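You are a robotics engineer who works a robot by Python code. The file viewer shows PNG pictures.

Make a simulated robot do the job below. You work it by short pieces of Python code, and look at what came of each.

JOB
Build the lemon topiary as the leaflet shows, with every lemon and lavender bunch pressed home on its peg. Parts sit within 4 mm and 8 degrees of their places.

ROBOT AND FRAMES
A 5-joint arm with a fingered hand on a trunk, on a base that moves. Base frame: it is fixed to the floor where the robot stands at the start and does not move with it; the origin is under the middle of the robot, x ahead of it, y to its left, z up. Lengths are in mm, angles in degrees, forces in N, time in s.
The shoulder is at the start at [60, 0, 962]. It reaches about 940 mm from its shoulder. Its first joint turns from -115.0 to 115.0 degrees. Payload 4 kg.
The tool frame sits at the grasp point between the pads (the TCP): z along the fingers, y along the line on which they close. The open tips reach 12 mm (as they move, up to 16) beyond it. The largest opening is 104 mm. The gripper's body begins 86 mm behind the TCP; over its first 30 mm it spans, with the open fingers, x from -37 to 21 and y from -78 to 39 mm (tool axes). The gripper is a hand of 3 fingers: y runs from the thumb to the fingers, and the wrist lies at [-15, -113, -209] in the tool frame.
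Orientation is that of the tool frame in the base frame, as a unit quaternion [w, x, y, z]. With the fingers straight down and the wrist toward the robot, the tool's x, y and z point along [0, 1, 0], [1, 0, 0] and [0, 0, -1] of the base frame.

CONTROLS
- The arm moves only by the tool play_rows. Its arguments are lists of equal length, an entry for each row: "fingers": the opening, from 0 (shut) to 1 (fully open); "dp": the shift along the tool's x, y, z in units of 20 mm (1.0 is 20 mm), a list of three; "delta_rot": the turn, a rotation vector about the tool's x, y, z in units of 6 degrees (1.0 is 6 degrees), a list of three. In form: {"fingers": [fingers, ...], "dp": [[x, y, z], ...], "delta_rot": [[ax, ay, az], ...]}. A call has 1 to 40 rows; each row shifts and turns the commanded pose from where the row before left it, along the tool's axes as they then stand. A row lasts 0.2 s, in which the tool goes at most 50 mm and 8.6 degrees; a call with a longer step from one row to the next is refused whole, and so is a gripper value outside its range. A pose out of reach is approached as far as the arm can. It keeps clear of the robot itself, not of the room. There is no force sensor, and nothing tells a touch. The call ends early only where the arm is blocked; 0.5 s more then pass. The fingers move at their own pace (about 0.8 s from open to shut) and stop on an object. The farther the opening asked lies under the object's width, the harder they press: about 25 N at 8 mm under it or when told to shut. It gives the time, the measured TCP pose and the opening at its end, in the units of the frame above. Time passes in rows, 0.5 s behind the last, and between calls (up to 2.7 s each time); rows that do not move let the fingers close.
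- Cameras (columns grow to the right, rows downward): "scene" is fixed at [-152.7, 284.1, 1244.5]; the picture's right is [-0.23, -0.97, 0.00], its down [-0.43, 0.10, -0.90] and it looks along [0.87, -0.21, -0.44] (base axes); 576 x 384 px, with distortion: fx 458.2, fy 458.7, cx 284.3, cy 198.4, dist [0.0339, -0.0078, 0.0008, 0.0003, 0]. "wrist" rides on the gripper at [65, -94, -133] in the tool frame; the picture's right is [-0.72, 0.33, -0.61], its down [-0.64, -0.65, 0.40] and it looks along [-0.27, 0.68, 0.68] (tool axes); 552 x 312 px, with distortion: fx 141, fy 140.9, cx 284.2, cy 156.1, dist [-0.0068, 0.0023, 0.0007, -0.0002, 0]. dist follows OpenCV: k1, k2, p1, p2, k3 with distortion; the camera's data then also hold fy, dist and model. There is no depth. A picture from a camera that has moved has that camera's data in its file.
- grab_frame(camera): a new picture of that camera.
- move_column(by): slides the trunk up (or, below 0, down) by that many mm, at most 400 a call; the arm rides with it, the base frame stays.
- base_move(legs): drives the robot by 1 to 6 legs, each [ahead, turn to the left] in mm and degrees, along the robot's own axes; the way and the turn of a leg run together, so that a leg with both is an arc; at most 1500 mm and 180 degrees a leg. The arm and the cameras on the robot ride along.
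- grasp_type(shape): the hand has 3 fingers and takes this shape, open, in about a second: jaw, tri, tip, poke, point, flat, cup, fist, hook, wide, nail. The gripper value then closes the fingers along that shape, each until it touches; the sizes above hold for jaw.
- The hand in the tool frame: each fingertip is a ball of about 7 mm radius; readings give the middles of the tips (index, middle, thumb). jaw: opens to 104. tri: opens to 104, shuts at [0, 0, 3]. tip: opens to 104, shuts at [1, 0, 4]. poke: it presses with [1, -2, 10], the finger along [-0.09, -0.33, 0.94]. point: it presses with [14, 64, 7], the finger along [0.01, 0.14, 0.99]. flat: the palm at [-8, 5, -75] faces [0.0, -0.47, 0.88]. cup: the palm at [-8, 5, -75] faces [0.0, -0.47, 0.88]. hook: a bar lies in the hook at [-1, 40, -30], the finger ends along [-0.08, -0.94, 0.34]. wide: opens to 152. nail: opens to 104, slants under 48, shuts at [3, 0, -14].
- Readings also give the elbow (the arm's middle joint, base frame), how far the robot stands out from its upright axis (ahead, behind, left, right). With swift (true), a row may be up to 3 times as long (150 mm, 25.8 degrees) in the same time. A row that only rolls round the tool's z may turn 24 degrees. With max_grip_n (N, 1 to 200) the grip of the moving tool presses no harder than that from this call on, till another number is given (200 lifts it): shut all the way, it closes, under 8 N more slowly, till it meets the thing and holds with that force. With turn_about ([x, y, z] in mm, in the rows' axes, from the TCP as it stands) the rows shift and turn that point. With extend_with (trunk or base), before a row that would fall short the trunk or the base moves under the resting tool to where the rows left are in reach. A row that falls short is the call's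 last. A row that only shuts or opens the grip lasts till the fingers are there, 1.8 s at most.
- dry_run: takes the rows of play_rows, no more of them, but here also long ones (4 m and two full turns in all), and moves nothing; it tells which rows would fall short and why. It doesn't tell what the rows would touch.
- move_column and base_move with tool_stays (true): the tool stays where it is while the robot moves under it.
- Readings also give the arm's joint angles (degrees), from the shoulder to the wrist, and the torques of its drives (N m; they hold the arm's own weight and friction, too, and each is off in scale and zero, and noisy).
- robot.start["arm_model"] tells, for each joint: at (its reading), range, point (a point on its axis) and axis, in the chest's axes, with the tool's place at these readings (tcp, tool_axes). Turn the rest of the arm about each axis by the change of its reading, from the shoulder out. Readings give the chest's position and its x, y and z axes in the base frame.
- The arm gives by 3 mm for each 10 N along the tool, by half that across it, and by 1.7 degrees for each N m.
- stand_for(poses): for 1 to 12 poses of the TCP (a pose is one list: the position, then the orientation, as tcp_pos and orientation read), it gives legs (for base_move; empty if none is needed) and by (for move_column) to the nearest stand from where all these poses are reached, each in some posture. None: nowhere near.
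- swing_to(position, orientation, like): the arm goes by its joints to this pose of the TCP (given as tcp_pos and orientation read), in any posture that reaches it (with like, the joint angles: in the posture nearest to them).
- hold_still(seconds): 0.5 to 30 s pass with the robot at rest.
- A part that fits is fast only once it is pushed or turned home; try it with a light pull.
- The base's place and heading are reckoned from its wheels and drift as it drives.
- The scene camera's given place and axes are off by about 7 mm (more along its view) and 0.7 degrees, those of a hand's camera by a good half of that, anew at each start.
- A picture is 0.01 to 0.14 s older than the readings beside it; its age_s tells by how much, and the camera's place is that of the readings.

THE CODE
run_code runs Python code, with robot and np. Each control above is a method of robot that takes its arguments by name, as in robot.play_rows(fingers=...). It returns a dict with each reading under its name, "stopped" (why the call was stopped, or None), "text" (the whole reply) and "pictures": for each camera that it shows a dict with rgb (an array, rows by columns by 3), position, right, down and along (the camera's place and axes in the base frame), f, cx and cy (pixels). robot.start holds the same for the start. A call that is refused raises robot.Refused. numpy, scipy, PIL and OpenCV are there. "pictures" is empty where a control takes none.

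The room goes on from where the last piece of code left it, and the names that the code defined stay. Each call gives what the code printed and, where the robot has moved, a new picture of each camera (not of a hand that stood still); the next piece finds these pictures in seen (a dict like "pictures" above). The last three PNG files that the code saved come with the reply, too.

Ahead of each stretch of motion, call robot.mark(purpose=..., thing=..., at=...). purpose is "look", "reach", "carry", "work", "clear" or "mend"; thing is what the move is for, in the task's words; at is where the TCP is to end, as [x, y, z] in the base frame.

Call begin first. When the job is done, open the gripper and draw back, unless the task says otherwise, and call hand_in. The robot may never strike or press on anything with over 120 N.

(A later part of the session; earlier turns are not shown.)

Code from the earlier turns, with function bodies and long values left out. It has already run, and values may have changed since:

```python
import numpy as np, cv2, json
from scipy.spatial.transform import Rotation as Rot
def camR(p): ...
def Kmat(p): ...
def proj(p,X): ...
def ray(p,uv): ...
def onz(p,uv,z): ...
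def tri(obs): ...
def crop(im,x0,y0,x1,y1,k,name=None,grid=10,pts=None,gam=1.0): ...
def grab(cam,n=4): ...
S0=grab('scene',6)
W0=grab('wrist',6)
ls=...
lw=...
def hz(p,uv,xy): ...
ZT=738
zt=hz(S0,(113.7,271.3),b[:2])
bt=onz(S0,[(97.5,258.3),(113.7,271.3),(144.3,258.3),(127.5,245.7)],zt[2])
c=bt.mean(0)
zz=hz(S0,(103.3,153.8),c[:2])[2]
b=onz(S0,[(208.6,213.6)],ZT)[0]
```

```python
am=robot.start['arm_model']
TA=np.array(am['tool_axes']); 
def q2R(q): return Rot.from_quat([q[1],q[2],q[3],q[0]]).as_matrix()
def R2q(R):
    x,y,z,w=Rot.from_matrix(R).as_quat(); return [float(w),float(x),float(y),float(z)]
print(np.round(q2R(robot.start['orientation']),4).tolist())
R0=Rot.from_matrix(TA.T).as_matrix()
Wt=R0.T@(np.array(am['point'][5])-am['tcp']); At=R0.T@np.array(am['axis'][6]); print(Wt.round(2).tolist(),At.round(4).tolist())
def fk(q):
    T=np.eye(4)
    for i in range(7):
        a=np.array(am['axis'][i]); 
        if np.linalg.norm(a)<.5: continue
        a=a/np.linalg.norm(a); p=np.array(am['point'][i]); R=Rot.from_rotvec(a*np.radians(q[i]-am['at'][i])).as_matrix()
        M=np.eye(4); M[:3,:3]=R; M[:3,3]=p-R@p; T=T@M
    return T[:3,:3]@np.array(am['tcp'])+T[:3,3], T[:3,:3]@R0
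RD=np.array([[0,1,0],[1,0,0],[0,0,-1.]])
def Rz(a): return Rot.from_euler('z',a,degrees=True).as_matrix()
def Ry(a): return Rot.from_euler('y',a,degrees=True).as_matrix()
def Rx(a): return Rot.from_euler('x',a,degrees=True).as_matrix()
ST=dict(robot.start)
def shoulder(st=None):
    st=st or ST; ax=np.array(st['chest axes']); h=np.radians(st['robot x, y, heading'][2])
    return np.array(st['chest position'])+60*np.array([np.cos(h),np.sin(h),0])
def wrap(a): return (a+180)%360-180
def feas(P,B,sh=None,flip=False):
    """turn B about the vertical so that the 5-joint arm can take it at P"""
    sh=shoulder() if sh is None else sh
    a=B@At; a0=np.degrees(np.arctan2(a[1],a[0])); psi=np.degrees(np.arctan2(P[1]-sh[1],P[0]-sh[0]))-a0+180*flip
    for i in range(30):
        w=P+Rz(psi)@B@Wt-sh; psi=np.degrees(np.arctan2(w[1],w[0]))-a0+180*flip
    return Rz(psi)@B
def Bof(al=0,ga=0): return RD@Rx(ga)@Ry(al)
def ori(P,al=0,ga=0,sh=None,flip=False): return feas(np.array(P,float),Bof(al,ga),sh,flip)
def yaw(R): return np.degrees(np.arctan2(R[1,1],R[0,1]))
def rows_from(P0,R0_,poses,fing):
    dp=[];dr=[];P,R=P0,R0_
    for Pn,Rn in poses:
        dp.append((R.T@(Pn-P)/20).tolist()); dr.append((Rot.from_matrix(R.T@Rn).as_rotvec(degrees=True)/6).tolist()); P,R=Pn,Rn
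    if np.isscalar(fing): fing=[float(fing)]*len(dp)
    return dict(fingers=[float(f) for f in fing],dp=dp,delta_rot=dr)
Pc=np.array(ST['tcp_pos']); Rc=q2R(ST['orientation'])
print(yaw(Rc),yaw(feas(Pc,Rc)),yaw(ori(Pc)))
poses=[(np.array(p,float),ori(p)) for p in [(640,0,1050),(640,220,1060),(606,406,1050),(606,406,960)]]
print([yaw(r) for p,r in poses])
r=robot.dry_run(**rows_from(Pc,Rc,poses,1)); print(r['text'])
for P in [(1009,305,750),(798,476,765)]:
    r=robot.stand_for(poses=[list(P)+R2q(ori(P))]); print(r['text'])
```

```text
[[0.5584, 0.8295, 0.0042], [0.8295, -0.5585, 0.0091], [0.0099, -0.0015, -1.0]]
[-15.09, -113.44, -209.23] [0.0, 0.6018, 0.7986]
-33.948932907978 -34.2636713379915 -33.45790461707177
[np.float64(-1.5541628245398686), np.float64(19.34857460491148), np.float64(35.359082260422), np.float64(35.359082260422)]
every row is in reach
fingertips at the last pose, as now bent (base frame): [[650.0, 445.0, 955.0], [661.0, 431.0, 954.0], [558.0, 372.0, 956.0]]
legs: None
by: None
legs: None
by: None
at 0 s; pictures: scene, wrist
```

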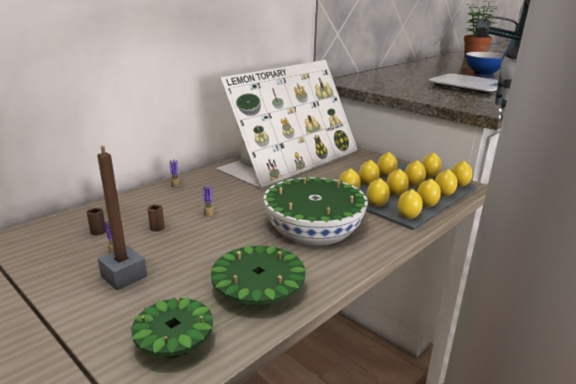

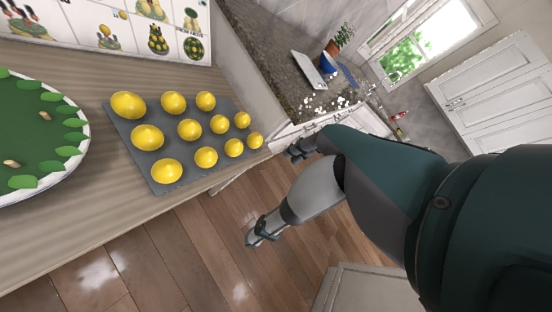

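```python
TH=32.5
eu=np.array([np.cos(np.radians(TH)),np.sin(np.radians(TH)),0]); ev=np.array([-eu[1],eu[0],0])
def uv2(u,v,z=0): return u*eu+v*ev+[0,0,z]
def touv(P): return np.array([np.dot(P[:2],eu[:2]),np.dot(P[:2],ev[:2])])
for al in (0,45,80):
  for u in (800,850,900,950,1000,1050,1100):
    P=uv2(u,-200,760); sh=uv2(u-750,-200,962)
    r=robot.stand_for(poses=[list(map(float,P))+R2q(ori(P,al,sh=sh))]); 
    legs=r['legs']; pos=None
    if legs is not None:
        x=np.zeros(2);h=0
        for d,t in legs:
            tm=np.radians(h+t/2); L=d*np.sinc(t/360); x+=L*np.array([np.cos(tm),np.sin(tm)]); h+=t
        pos=(touv(x),h)
    print(al,u,r['text'].replace('\n',' '),pos)
```

```text
0 800 legs: [[0.0, -18.4], [237.2, 0.0], [0.0, 18.4]] by: 0.0 (array([ 149.6, -184.1]), 0.0)
0 850 legs: [[0.0, -18.4], [237.2, 0.0], [0.0, 33.4]] by: 0.0 (array([ 149.6, -184.1]), 15.0)
0 900 legs: [[300.0, 0.0], [0.0, -15.0]] by: 100.0 (array([ 253. , -161.2]), -15.0)
0 950 legs: [[300.0, 0.0], [0.0, -15.0]] by: 100.0 (array([ 253. , -161.2]), -15.0)
0 1000 legs: [[375.0, 0.0], [0.0, 30.0]] by: 100.0 (array([ 316.3, -201.5]), 30.0)
0 1050 legs: [[375.0, 0.0], [0.0, 30.0]] by: 100.0 (array([ 316.3, -201.5]), 30.0)
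0 1100 legs: [[375.0, 0.0], [0.0, 30.0]] by: 100.0 (array([ 316.3, -201.5]), 30.0)
45 800 legs: [[0.0, -18.4], [237.2, 0.0], [0.0, 18.4]] by: 0.0 (array([ 149.6, -184.1]), 0.0)
45 850 legs: [[0.0, -18.4], [237.2, 0.0], [0.0, 33.4]] by: 0.0 (array([ 149.6, -184.1]), 15.0)
45 900 legs: [[0.0, -18.4], [237.2, 0.0], [0.0, 33.4]] by: 0.0 (array([ 149.6, -184.1]), 15.0)
45 950 legs: [[0.0, -18.4], [237.2, 0.0], [0.0, 33.4]] by: 0.0 (array([ 149.6, -184.1]), 15.0)
45 1000 legs: [[300.0, 0.0], [0.0, -15.0]] by: 100.0 (array([ 253. , -161.2]), -15.0)
45 1050 legs: [[375.0, 0.0], [0.0, 30.0]] by: 100.0 (array([ 316.3, -201.5]), 30.0)
45 1100 legs: [[375.0, 0.0], [0.0, 30.0]] by: 100.0 (array([ 316.3, -201.5]), 30.0)
80 800 legs: [[0.0, -63.4], [167.7, 0.0], [0.0, 63.4]] by: 0.0 (array([ -17.2, -166.8]), 0.0)
80 850 legs: [[0.0, -18.4], [237.2, 0.0], [0.0, 33.4]] by: 0.0 (array([ 149.6, -184.1]), 15.0)
80 900 legs: [[0.0, -18.4], [237.2, 0.0], [0.0, 33.4]] by: 0.0 (array([ 149.6, -184.1]), 15.0)
80 950 legs: [[0.0, -18.4], [237.2, 0.0], [0.0, 33.4]] by: 0.0 (array([ 149.6, -184.1]), 15.0)
80 1000 legs: [[0.0, -18.4], [237.2, 0.0], [0.0, 33.4]] by: -100.0 (array([ 149.6, -184.1]), 15.0)
80 1050 legs: [[300.0, 0.0], [0.0, -15.0]] by: -200.0 (array([ 253. , -161.2]), -15.0)
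80 1100 legs: [[300.0, 0.0], [0.0, -15.0]] by: -200.0 (array([ 253. , -161.2]), -15.0)
at 0 s; pictures: scene, wrist
```

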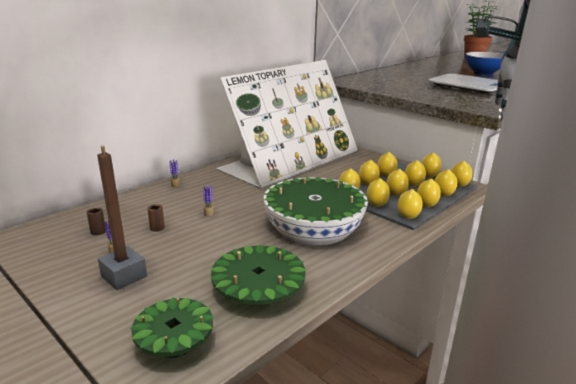

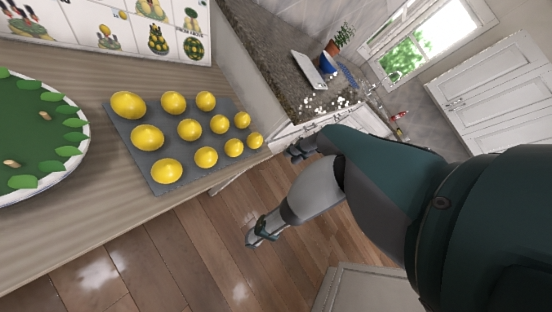

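```python
from scipy.interpolate import PchipInterpolator
LOG=[]; STAND=0
CP=np.array(ST['tcp_pos'],float); CR=q2R(ST['orientation']); CA=np.array([0.,0.]); CF=1.0; FLIP=False
def upd(r,quiet=False):
    global ST
    ST=dict(r); P=np.array(r['tcp_pos']); R=q2R(r['orientation'])
    if not quiet: print('t',r['t'],'stop',r['stopped'],'tcp',P,'err',P-CP,'rot err',Rot.from_matrix(R@CR.T).as_rotvec(degrees=True).round(2).tolist(),'w',r['grip_width'],'q',r['joint angles'],'chest',r['chest position'])
    return r
def snap(name=None,n=3):
    d=dict(name=name,stand=STAND,st={k:v for k,v in ST.items() if k!='pictures'},W=grab('wrist',n),S=grab('scene',n),CP=CP.copy(),CR=CR.copy())
    LOG.append(d); return d
def plan(wps,v=45,vr=7.5,ease=True):
    """wps: list of (P,al,ga); smooth path from the commanded pose"""
    K=np.array([np.r_[CP,CA]]+[np.r_[np.array(w[0],float),w[1],w[2]] for w in wps])
    d=np.maximum(np.linalg.norm(np.diff(K[:,:3],axis=0),axis=1)/v,np.linalg.norm(np.diff(K[:,3:],axis=0),axis=1)*1.6/vr); d=np.maximum(d,1e-3)
    s=np.r_[0,np.cumsum(d)]; f=PchipInterpolator(s,K) if len(K)>2 else (lambda t: K[0]+np.outer(t/s[-1],K[1]-K[0]))
    ss=np.linspace(0,s[-1],400); KK=f(ss); Rs=[ori(k[:3],k[3],k[4],flip=FLIP) for k in KK]
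    c=np.r_[0,np.cumsum([max(np.linalg.norm(KK[i+1,:3]-KK[i,:3])/v,np.degrees(Rot.from_matrix(Rs[i].T@Rs[i+1]).magnitude())/vr,1e-6) for i in range(399)])]
    L=c[-1]
    if ease and L>1.5:
        n=int(np.ceil(L+1.2)); w=np.ones(n); w[0]=.5; w[-1]=.3
    else: n=max(1,int(np.ceil(L-1e-6))); w=np.ones(n)
    t=np.cumsum(w)/w.sum()*L; k=f(np.interp(t,c,ss))
    return [(x[:3].copy(),ori(x[:3],x[3],x[4],flip=FLIP)) for x in k],K[-1,3:]
def play(poses,fing=None,quiet=False,**kw):
    global CP,CR,CF
    if fing is None: fing=CF
    if np.isscalar(fing): fing=[fing]*len(poses)
    for i in range(0,len(poses),40):
        rows=rows_from(CP,CR,poses[i:i+40],fing[i:i+40]); r=robot.play_rows(**rows,**kw)
        CP,CR=poses[i:i+40][-1][0].copy(),poses[i:i+40][-1][1].copy(); CF=rows['fingers'][-1]
        upd(r,quiet)
        if r['stopped']: print(r['text']); break
    return r
def go(wps,fing=None,v=45,vr=7.5,ease=True,**kw):
    global CA
    poses,A=plan(wps,v,vr,ease); r=play(poses,fing,**kw); CA=A.copy(); return r
snap('start')
robot.mark(purpose='reach',thing='trunk',at=[607,406,962])
r=go([((640,-170,1022),0,0),((650,-10,1025),0,0)],fing=0.8); print(r['text'])
d=snap('over bowl')
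crop(d['W'],0,0,552,312,3,'a.png',grid=20)
```

```text
t 2.3 stop None tcp [ 651.    -9.4 1025.4] err [1.  0.6 0.4] rot err [0.0, 0.0, 0.07] w 84.2 q [2.4, 14.7, 0.0, 88.8, 0.0, 39.4, -0.1] chest [0.8, 0.7, 961.5]
t: 2.3
tcp_pos: [651.0, -9.4, 1025.4]
orientation: [0.0, 0.722, 0.692, 0.0]
grip_width: 84.2
shape: jaw
fingertips: [[5.9, 48.0, 3.7], [-11.4, 49.1, 3.8], [0.1, -48.8, 2.9]]
joint angles: [2.4, 14.7, 0.0, 88.8, 0.0, 39.4, -0.1]
joint torques: [-0.36, -9.14, 0.45, -9.5, 0.0, -0.8, 0.06]
elbow: [182.6, -5.1, 1281.1]
joints allow a turn about the tool's z of: [0.0, 0.0]
trunk travel left (down, up): [-475.0, 515.0]
robot x, y, heading: [-5.0, 2.6, 0.0]
stands out: [723.0, 286.0, 326.0, 326.0]
chest position: [0.8, 0.7, 961.5]
chest axes: [[1.0, 0.0, 0.0], [0.0, 1.0, -0.0001], [0.0, 0.0001, 1.0]]
at 2 s; pictures: scene, wrist, a.png
```

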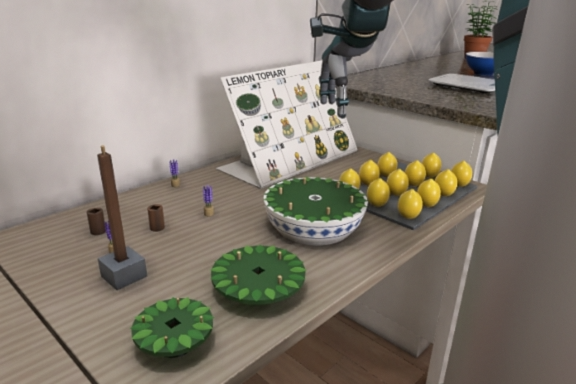

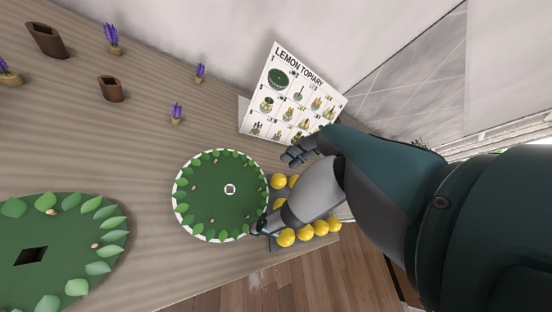

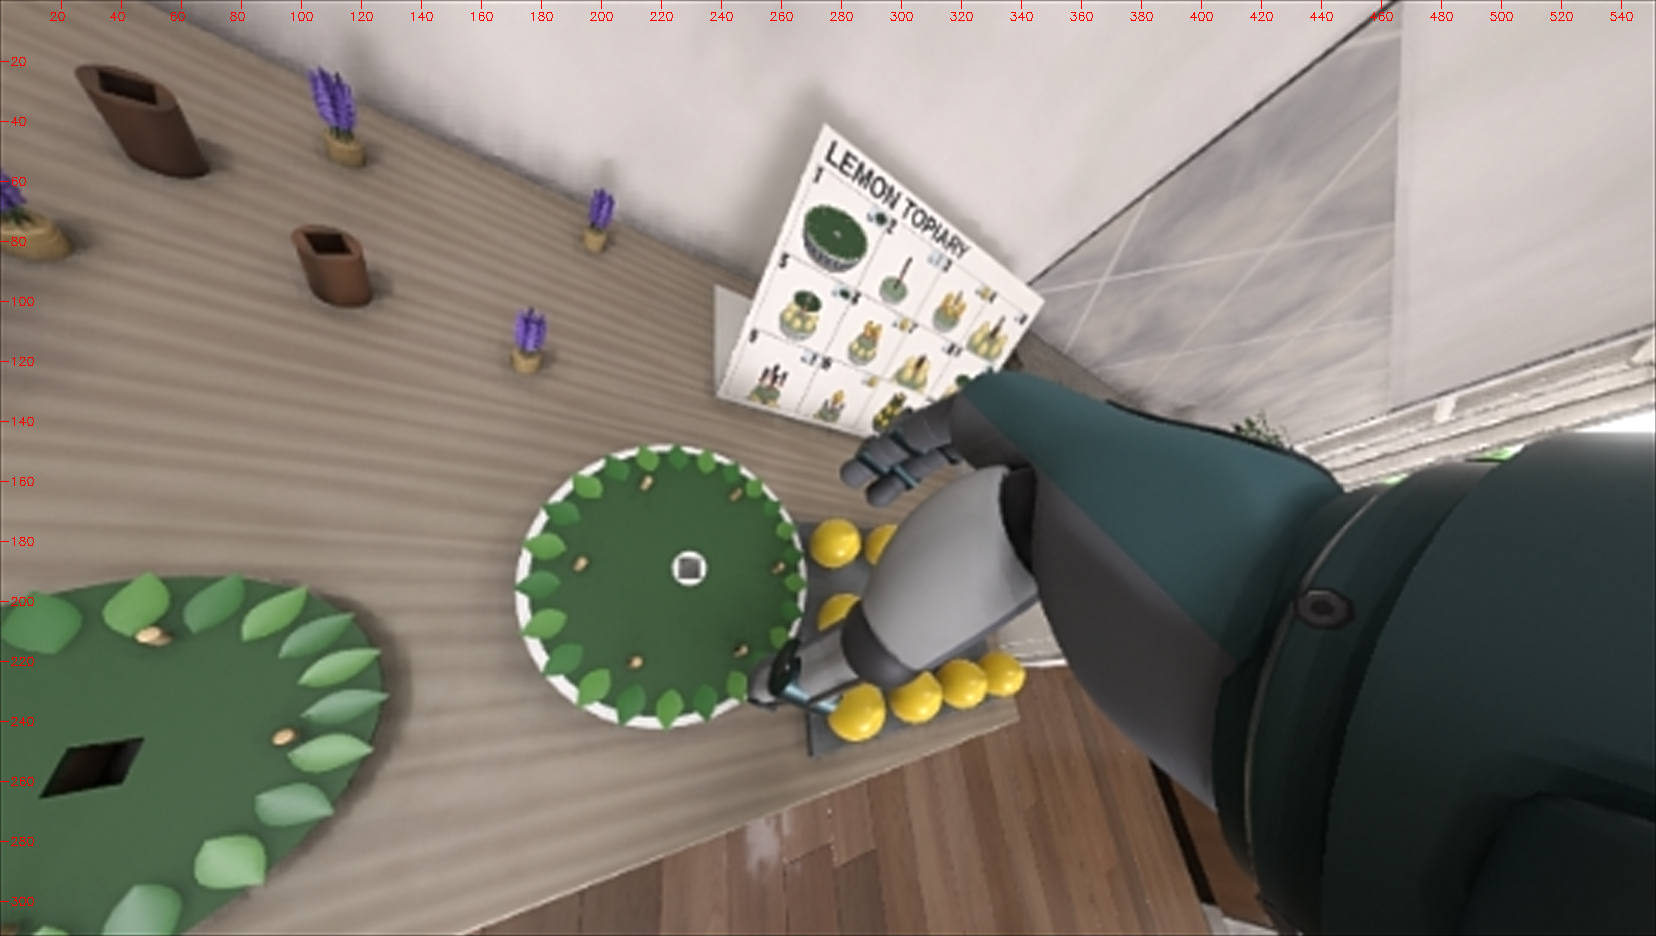

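```python
r=go([((635,215,1035),0,0)],fing=0.65)
d=snap('over tiers')
crop(d['W'],0,0,552,312,3,'a.png',grid=20)
```

```text
t 4.3 stop None tcp [ 638.3  215.8 1037.1] err [3.3 0.8 2.1] rot err [0.07, 0.09, 0.07] w 69.6 q [-19.1, 19.4, 0.0, 80.4, 0.0, 43.3, -0.1] chest [0.8, 0.7, 961.5]
at 4 s; pictures: scene, wrist, a.png
```

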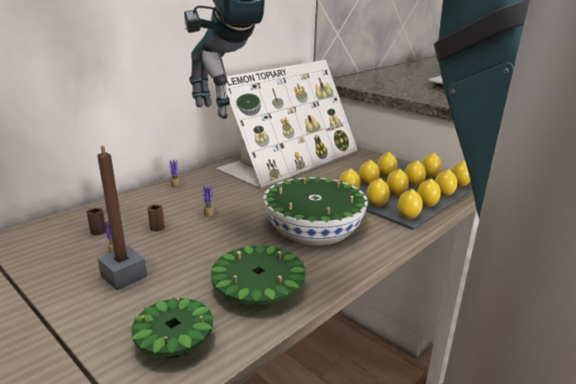

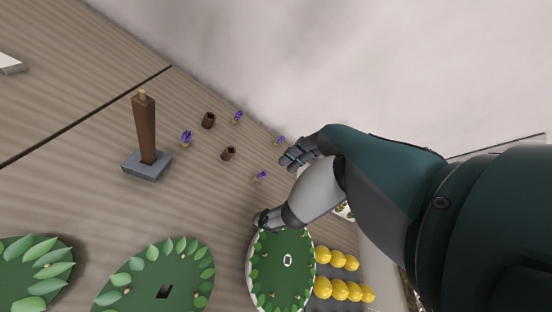

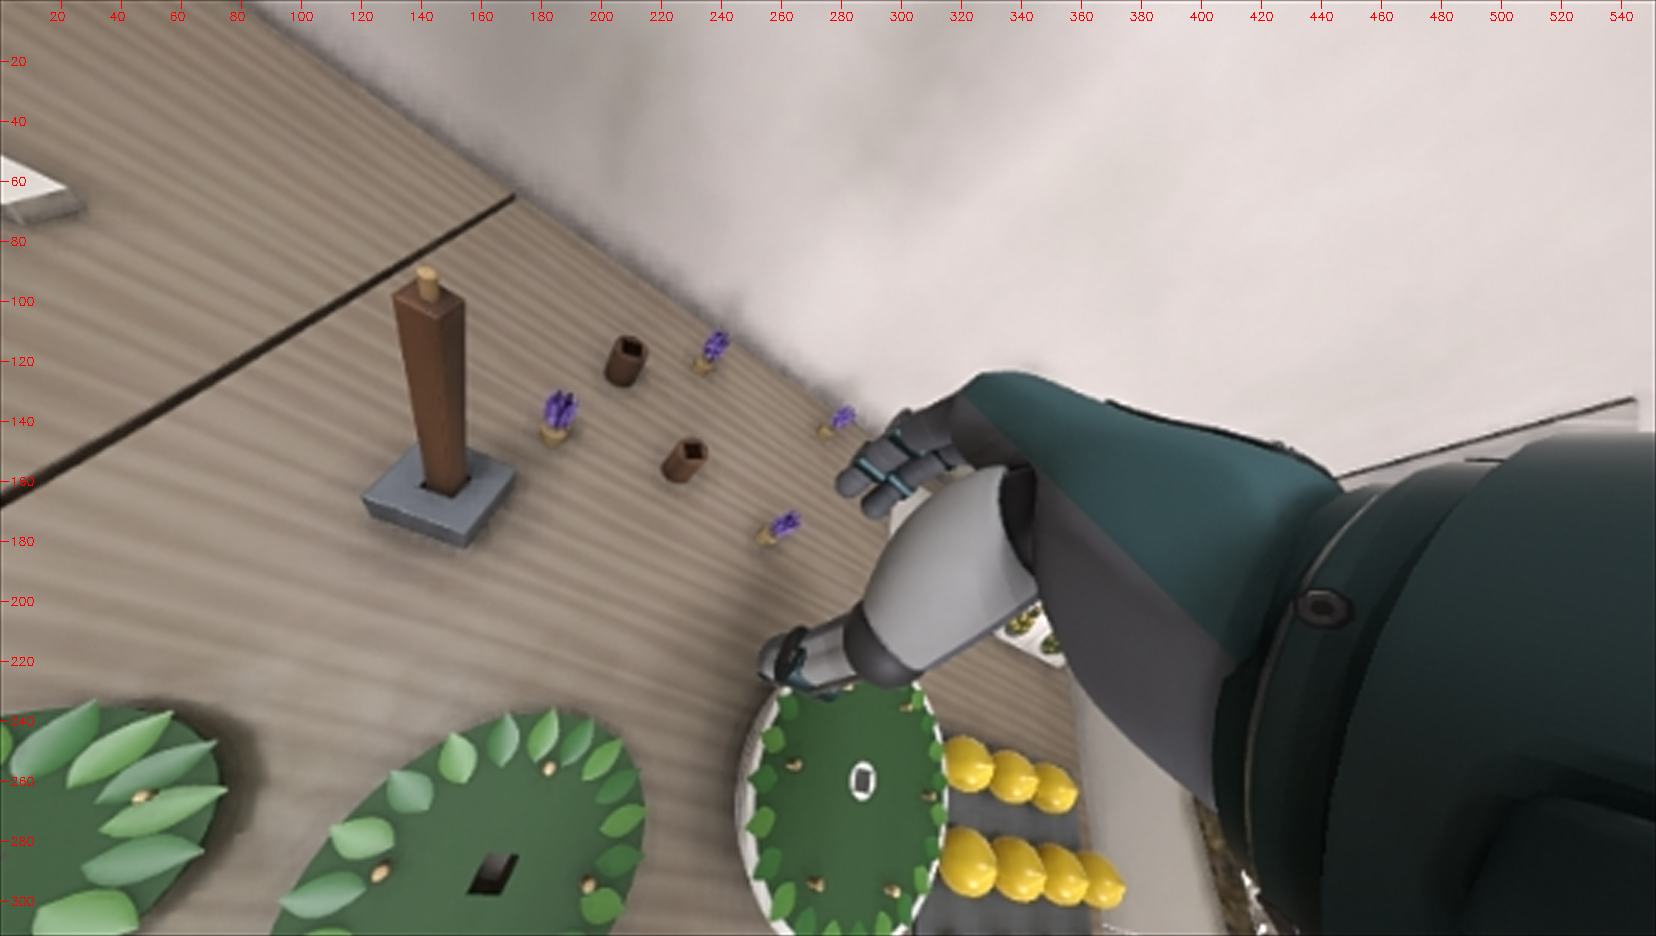

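```python
print(ST['text'])
for dp in ([0,0,0],[0,0,10],[0,-10,0],[10,0,0]):
    r=robot.dry_run(fingers=[CF],dp=[dp],delta_rot=[[0,0,0]]); print(r['text'])
    ft=np.array(ST['fingertips'])+np.array(dp)*20
    print(' meas',(np.array(ST['tcp_pos'])+ft@q2R(ST['orientation']).T).round(1).tolist())
    print(' cmd ',(CP+ft@CR.T).round(1).tolist())
print(r.keys())
for d in LOG:
    p,R=fk(d['st']['joint angles']); print(p+d['st']['chest position']-np.array(d['st']['tcp_pos']), Rot.from_matrix(R@q2R(d['st']['orientation']).T).as_rotvec(degrees=True).round(2).tolist())
    R=q2R(d['st']['orientation']); print('   cam in tool',(R.T@(d['W']['position']-d['st']['tcp_pos'])).round(2).tolist(),Rot.from_matrix(camR(d['W'])@R).as_rotvec(degrees=True).round(2).tolist(), d['S']['position'])
```

```text
t: 4.3
tcp_pos: [638.3, 215.8, 1037.1]
orientation: [-0.001, 0.58, 0.815, 0.0]
grip_width: 69.6
shape: jaw
fingertips: [[6.4, 42.0, 4.0], [-12.1, 41.1, 4.3], [0.0, -42.6, 3.7]]
joint angles: [-19.1, 19.4, 0.0, 80.4, 0.0, 43.3, -0.1]
joint torques: [-0.53, -10.71, 0.54, -8.91, -0.01, -1.02, 0.06]
elbow: [199.7, 49.5, 1271.1]
joints allow a turn about the tool's z of: [0.0, 0.0]
trunk travel left (down, up): [-475.0, 515.0]
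robot x, y, heading: [-5.0, 2.6, 0.0]
stands out: [711.0, 286.0, 326.0, 326.0]
chest position: [0.8, 0.7, 961.5]
chest axes: [[1.0, 0.0, 0.0], [0.0, 1.0, -0.0001], [0.0, 0.0001, 1.0]]
every row is in reach
fingertips at the last pose, as now bent (base frame): [[672.0, 234.0, 1030.0], [678.0, 218.0, 1030.0], [596.0, 202.0, 1031.0]]
 meas [[675.9, 235.6, 1033.1], [681.1, 217.8, 1032.7], [598.0, 201.8, 1033.4]]
 cmd  [[672.6, 234.8, 1031.0], [677.8, 217.0, 1030.7], [594.7, 201.1, 1031.3]]
every row is in reach
fingertips at the last pose, as now bent (base frame): [[672.0, 234.0, 830.0], [678.0, 218.0, 830.0], [596.0, 201.0, 831.0]]
 meas [[675.6, 235.8, 833.1], [680.8, 218.1, 832.7], [597.7, 202.1, 833.4]]
 cmd  [[672.6, 234.8, 831.0], [677.8, 217.0, 830.7], [594.7, 201.1, 831.3]]
every row is in reach
fingertips at the last pose, as now bent (base frame): [[483.0, 169.0, 1030.0], [488.0, 153.0, 1030.0], [406.0, 137.0, 1031.0]]
 meas [[486.9, 170.1, 1033.3], [492.1, 152.3, 1033.0], [409.1, 136.3, 1033.7]]
 cmd  [[483.6, 169.5, 1031.0], [488.8, 151.7, 1030.7], [405.7, 135.8, 1031.3]]
would fall short: row 1 (row 1: the arm can't take that pose from this posture; short by 172.0 mm and 2.0 degrees; no clear posture reaches the last pose from here; with extend_with the robot looks for a place from which the rows are in reach)
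fingertips at the last pose, as now bent (base frame): [[607.0, 424.0, 1029.0], [613.0, 407.0, 1029.0], [531.0, 391.0, 1030.0]]
 meas [[610.4, 424.6, 1033.4], [615.6, 406.8, 1033.1], [532.5, 390.8, 1033.8]]
 cmd  [[607.3, 423.8, 1031.0], [612.5, 406.0, 1030.7], [529.4, 390.1, 1031.3]]
dict_keys(['stopped', 'text', 'would fall short', 'fingertips at the last pose, as now bent (base frame)', 'pictures'])
[0.2 1.1 0.3] [-0.17, -0.11, -0.1]
   cam in tool [65.52, -95.51, -131.51] [38.99, -47.98, -134.35] [-152.7  284.1 1244.5]
[-0.5  0.3 -0.6] [-0.06, -0.1, 0.1]
   cam in tool [64.62, -95.23, -131.9] [38.77, -48.06, -134.28] [-152.7  284.1 1244.5]
[ 0.5  0.9 -0.8] [-0.15, -0.02, 0.05]
   cam in tool [65.52, -94.46, -131.58] [39.05, -47.9, -134.26] [-152.7  284.1 1244.5]
at 4 s; pictures: scene, wrist
```

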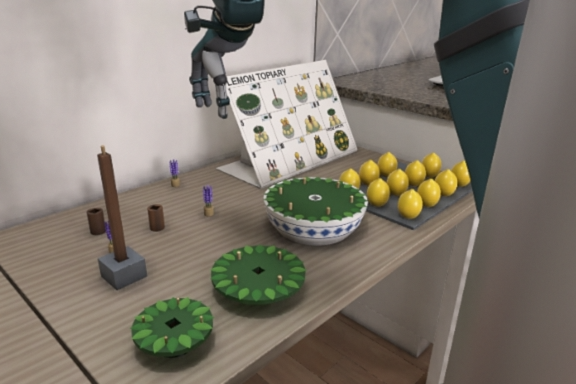

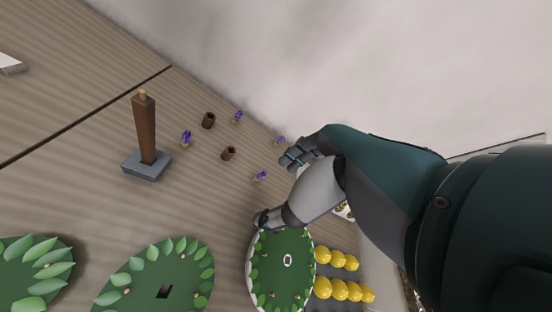

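```python
w=grab('wrist',3); print(w['position'],LOG[-1]['W']['position'],Rot.from_matrix(camR(w).T@camR(LOG[-1]['W'])).as_rotvec(degrees=True).round(3).tolist())
print(np.abs(w['rgb'].astype(float)-LOG[-1]['W']['rgb']).mean())
for i in range(3): print(robot.grab_frame(camera='wrist')['pictures']['wrist']['position'])
print(seen['wrist']['position'])
W1=LOG[1]['W'];W2=LOG[2]['W']
crop(W1,165,140,275,250,11,'a.png')
crop(W2,110,80,290,190,9,'b.png')
crop(W2,80,230,330,312,7,'c.png')
```

```text
[ 527.8  246.6 1168.9] [ 527.8  246.6 1168.9] [0.0, 0.0, 0.0]
2.338094574507618
[ 527.8  246.6 1168.9]
[ 527.8  246.6 1168.9]
[ 527.8  246.6 1168.9]
[ 527.8  246.6 1168.9]
at 4 s; pictures: a.png, b.png, c.png
```

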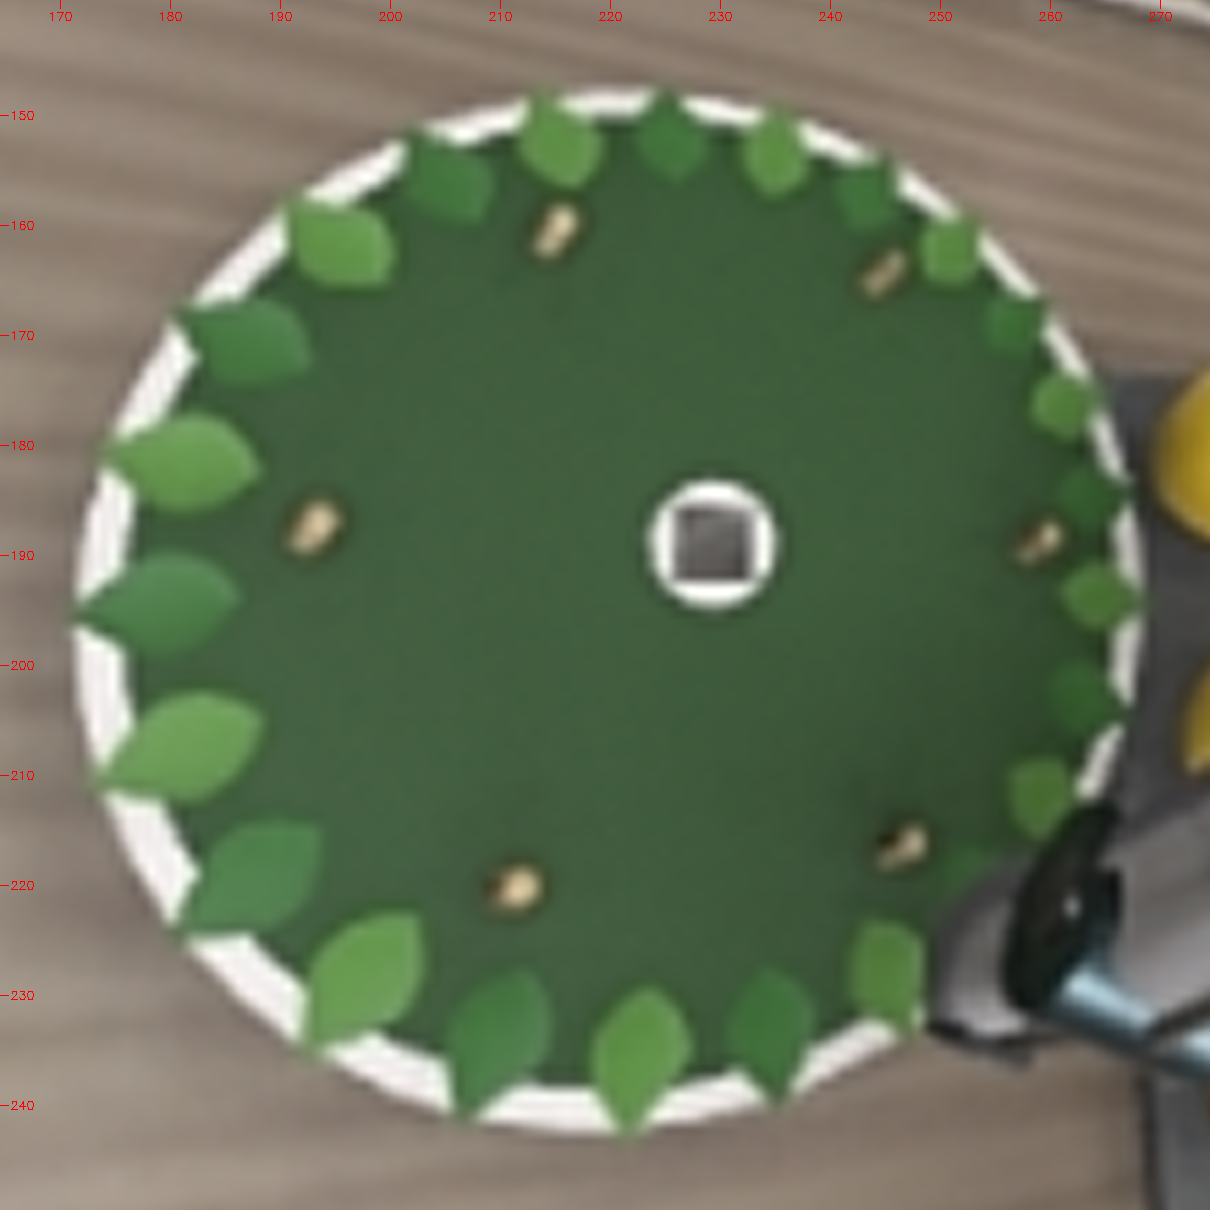

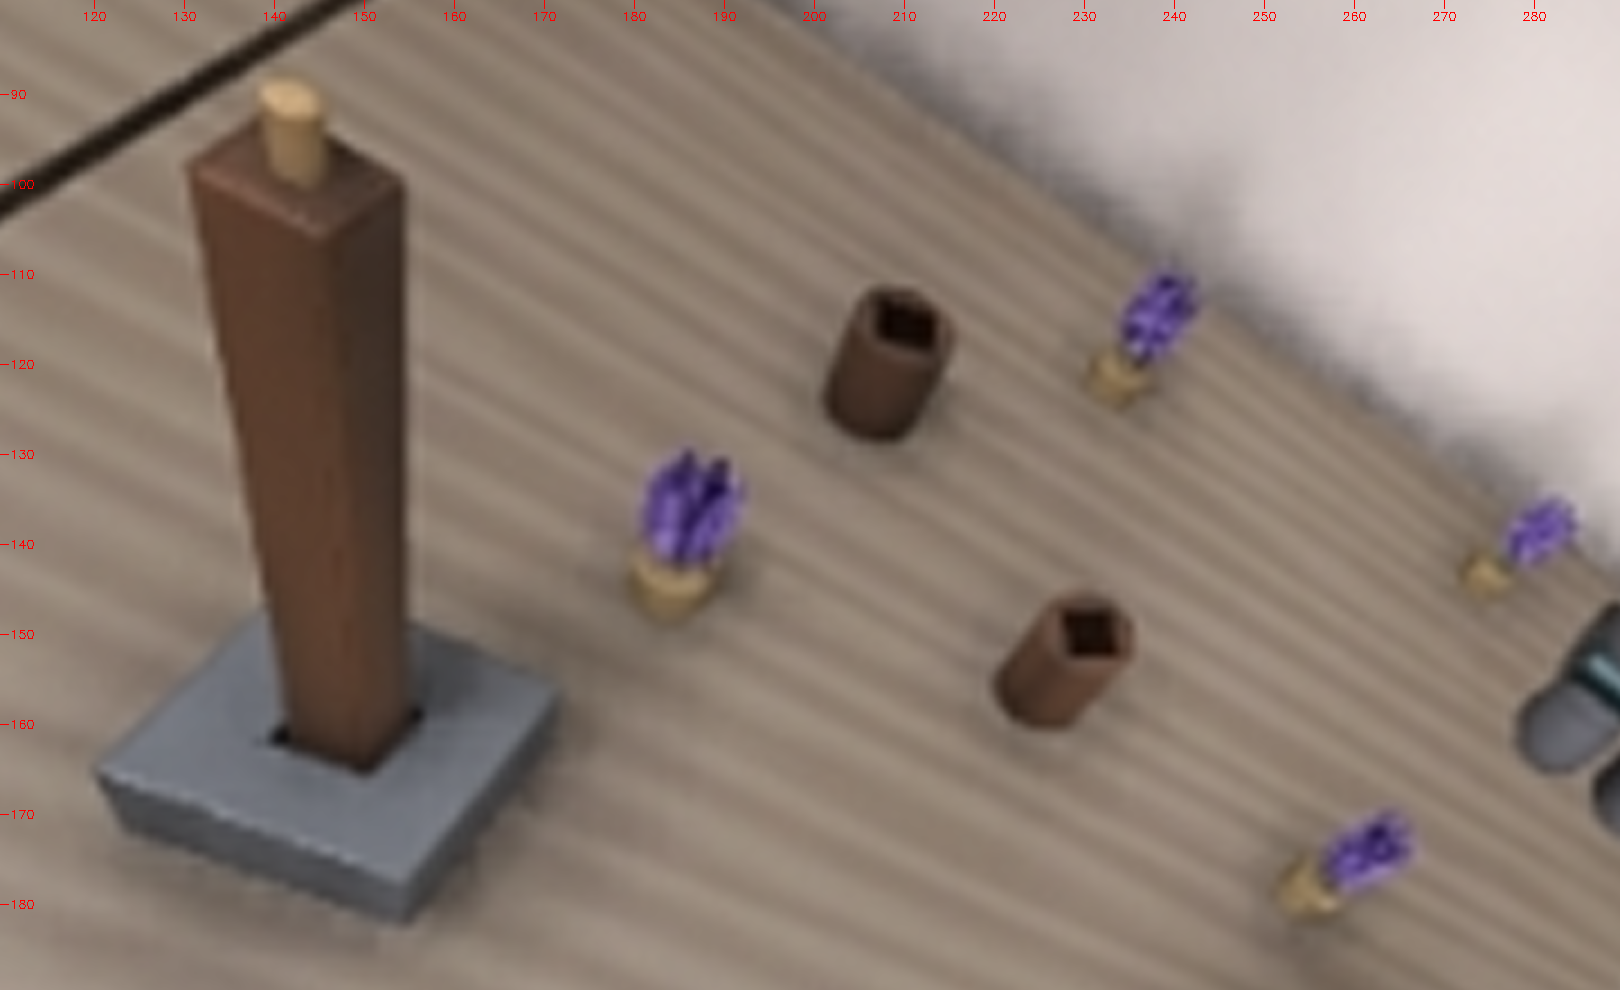

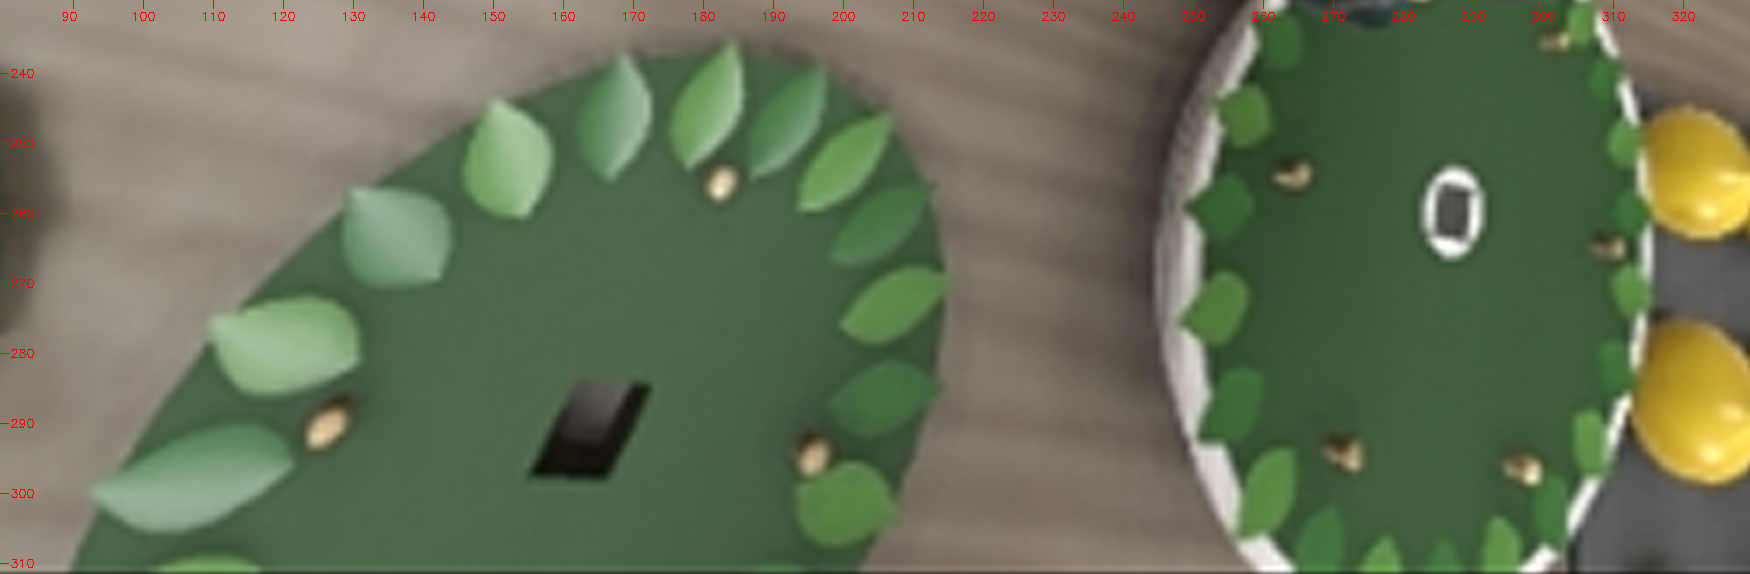

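```python
def flow(a,b,mask=None):
    ga=cv2.cvtColor(a,cv2.COLOR_RGB2GRAY); gb=cv2.cvtColor(b,cv2.COLOR_RGB2GRAY)
    p=cv2.goodFeaturesToTrack(ga,60,0.05,8,mask=mask); q,s,e=cv2.calcOpticalFlowPyrLK(ga,gb,p,None,winSize=(15,15),maxLevel=2)
    return p[:,0],(q-p)[:,0]
p,f=flow(LOG[-1]['W']['rgb'],w['rgb']); 
print(np.c_[p,f].round(2).tolist()[:30]); print(w['rgb'].mean(),LOG[-1]['W']['rgb'].mean())
s=grab('scene',3)
m=np.zeros((384,576),np.uint8); m[:120,180:270]=255
p,f=flow(LOG[-1]['S']['rgb'],s['rgb'],m); print(np.c_[p,f].round(2).tolist()[:12])
```

```text
[[421.0, 308.0, -0.0, 0.009999999776482582], [347.0, 205.0, -0.009999999776482582, 0.019999999552965164], [263.0, 230.0, 0.0, 0.0], [301.0, 309.0, -0.009999999776482582, 0.019999999552965164], [288.0, 263.0, 0.0, -0.009999999776482582], [182.0, 257.0, 0.009999999776482582, -0.019999999552965164], [305.0, 228.0, 0.009999999776482582, -0.0], [299.0, 298.0, 0.019999999552965164, 0.0], [414.0, 290.0, 0.0, 0.009999999776482582], [125.0, 292.0, -0.019999999552965164, -0.009999999776482582], [312.0, 287.0, 0.019999999552965164, -0.009999999776482582], [333.0, 210.0, 0.0, -0.0], [251.0, 292.0, 0.0, 0.019999999552965164], [45.0, 266.0, 0.019999999552965164, 0.009999999776482582], [75.0, 263.0, -0.05999999865889549, 0.009999999776482582], [258.0, 308.0, -0.0, 0.009999999776482582], [353.0, 219.0, -0.03999999910593033, -0.0], [197.0, 294.0, 0.009999999776482582, 0.019999999552965164], [447.0, 160.0, 0.019999999552965164, -0.03999999910593033], [289.0, 255.0, 0.0, 0.009999999776482582], [419.0, 299.0, -0.0, -0.009999999776482582], [273.0, 296.0, 0.019999999552965164, 0.009999999776482582], [284.0, 224.0, -0.03999999910593033, 0.009999999776482582], [307.0, 298.0, 0.009999999776482582, -0.029999999329447746], [347.0, 298.0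, 0.019999999552965164, -0.03999999910593033], [56.0, 237.0, -0.03999999910593033, -0.009999999776482582], [334.0, 156.0, -0.03999999910593033, 0.05000000074505806], [21.0, 62.0, -0.10999999940395355, -0.019999999552965164], [310.0, 237.0, 0.0, -0.009999999776482582], [67.0, 283.0, -0.05000000074505806, 0.029999999329447746]]
128.25827410813824 130.58340881642513
[[255.0, 86.0, -0.0, 0.0], [264.0, 117.0, 0.0, 0.0], [206.0, 29.0, 0.0, -0.0], [211.0, 10.0, -0.0, 0.0], [227.0, 83.0, -0.0, 0.0], [239.0, 77.0, 0.0, 0.0], [197.0, 9.0, -0.0, -0.0], [210.0, 19.0, -0.009999999776482582, 0.0], [255.0, 24.0, 0.0, -0.0], [256.0, 74.0, -0.0, 0.0], [227.0, 97.0, -0.009999999776482582, -0.0], [185.0, 12.0, 0.0, 0.009999999776482582]]
at 4 s; pictures: none, as the robot has not moved
```

```python
crop(W1,0,10,215,135,8,'a.png')
crop(W1,0,180,140,312,9,'b.png')
crop(W1,225,30,360,150,9,'c.png')
```

```text
at 4 s; pictures: a.png, b.png, c.png
```

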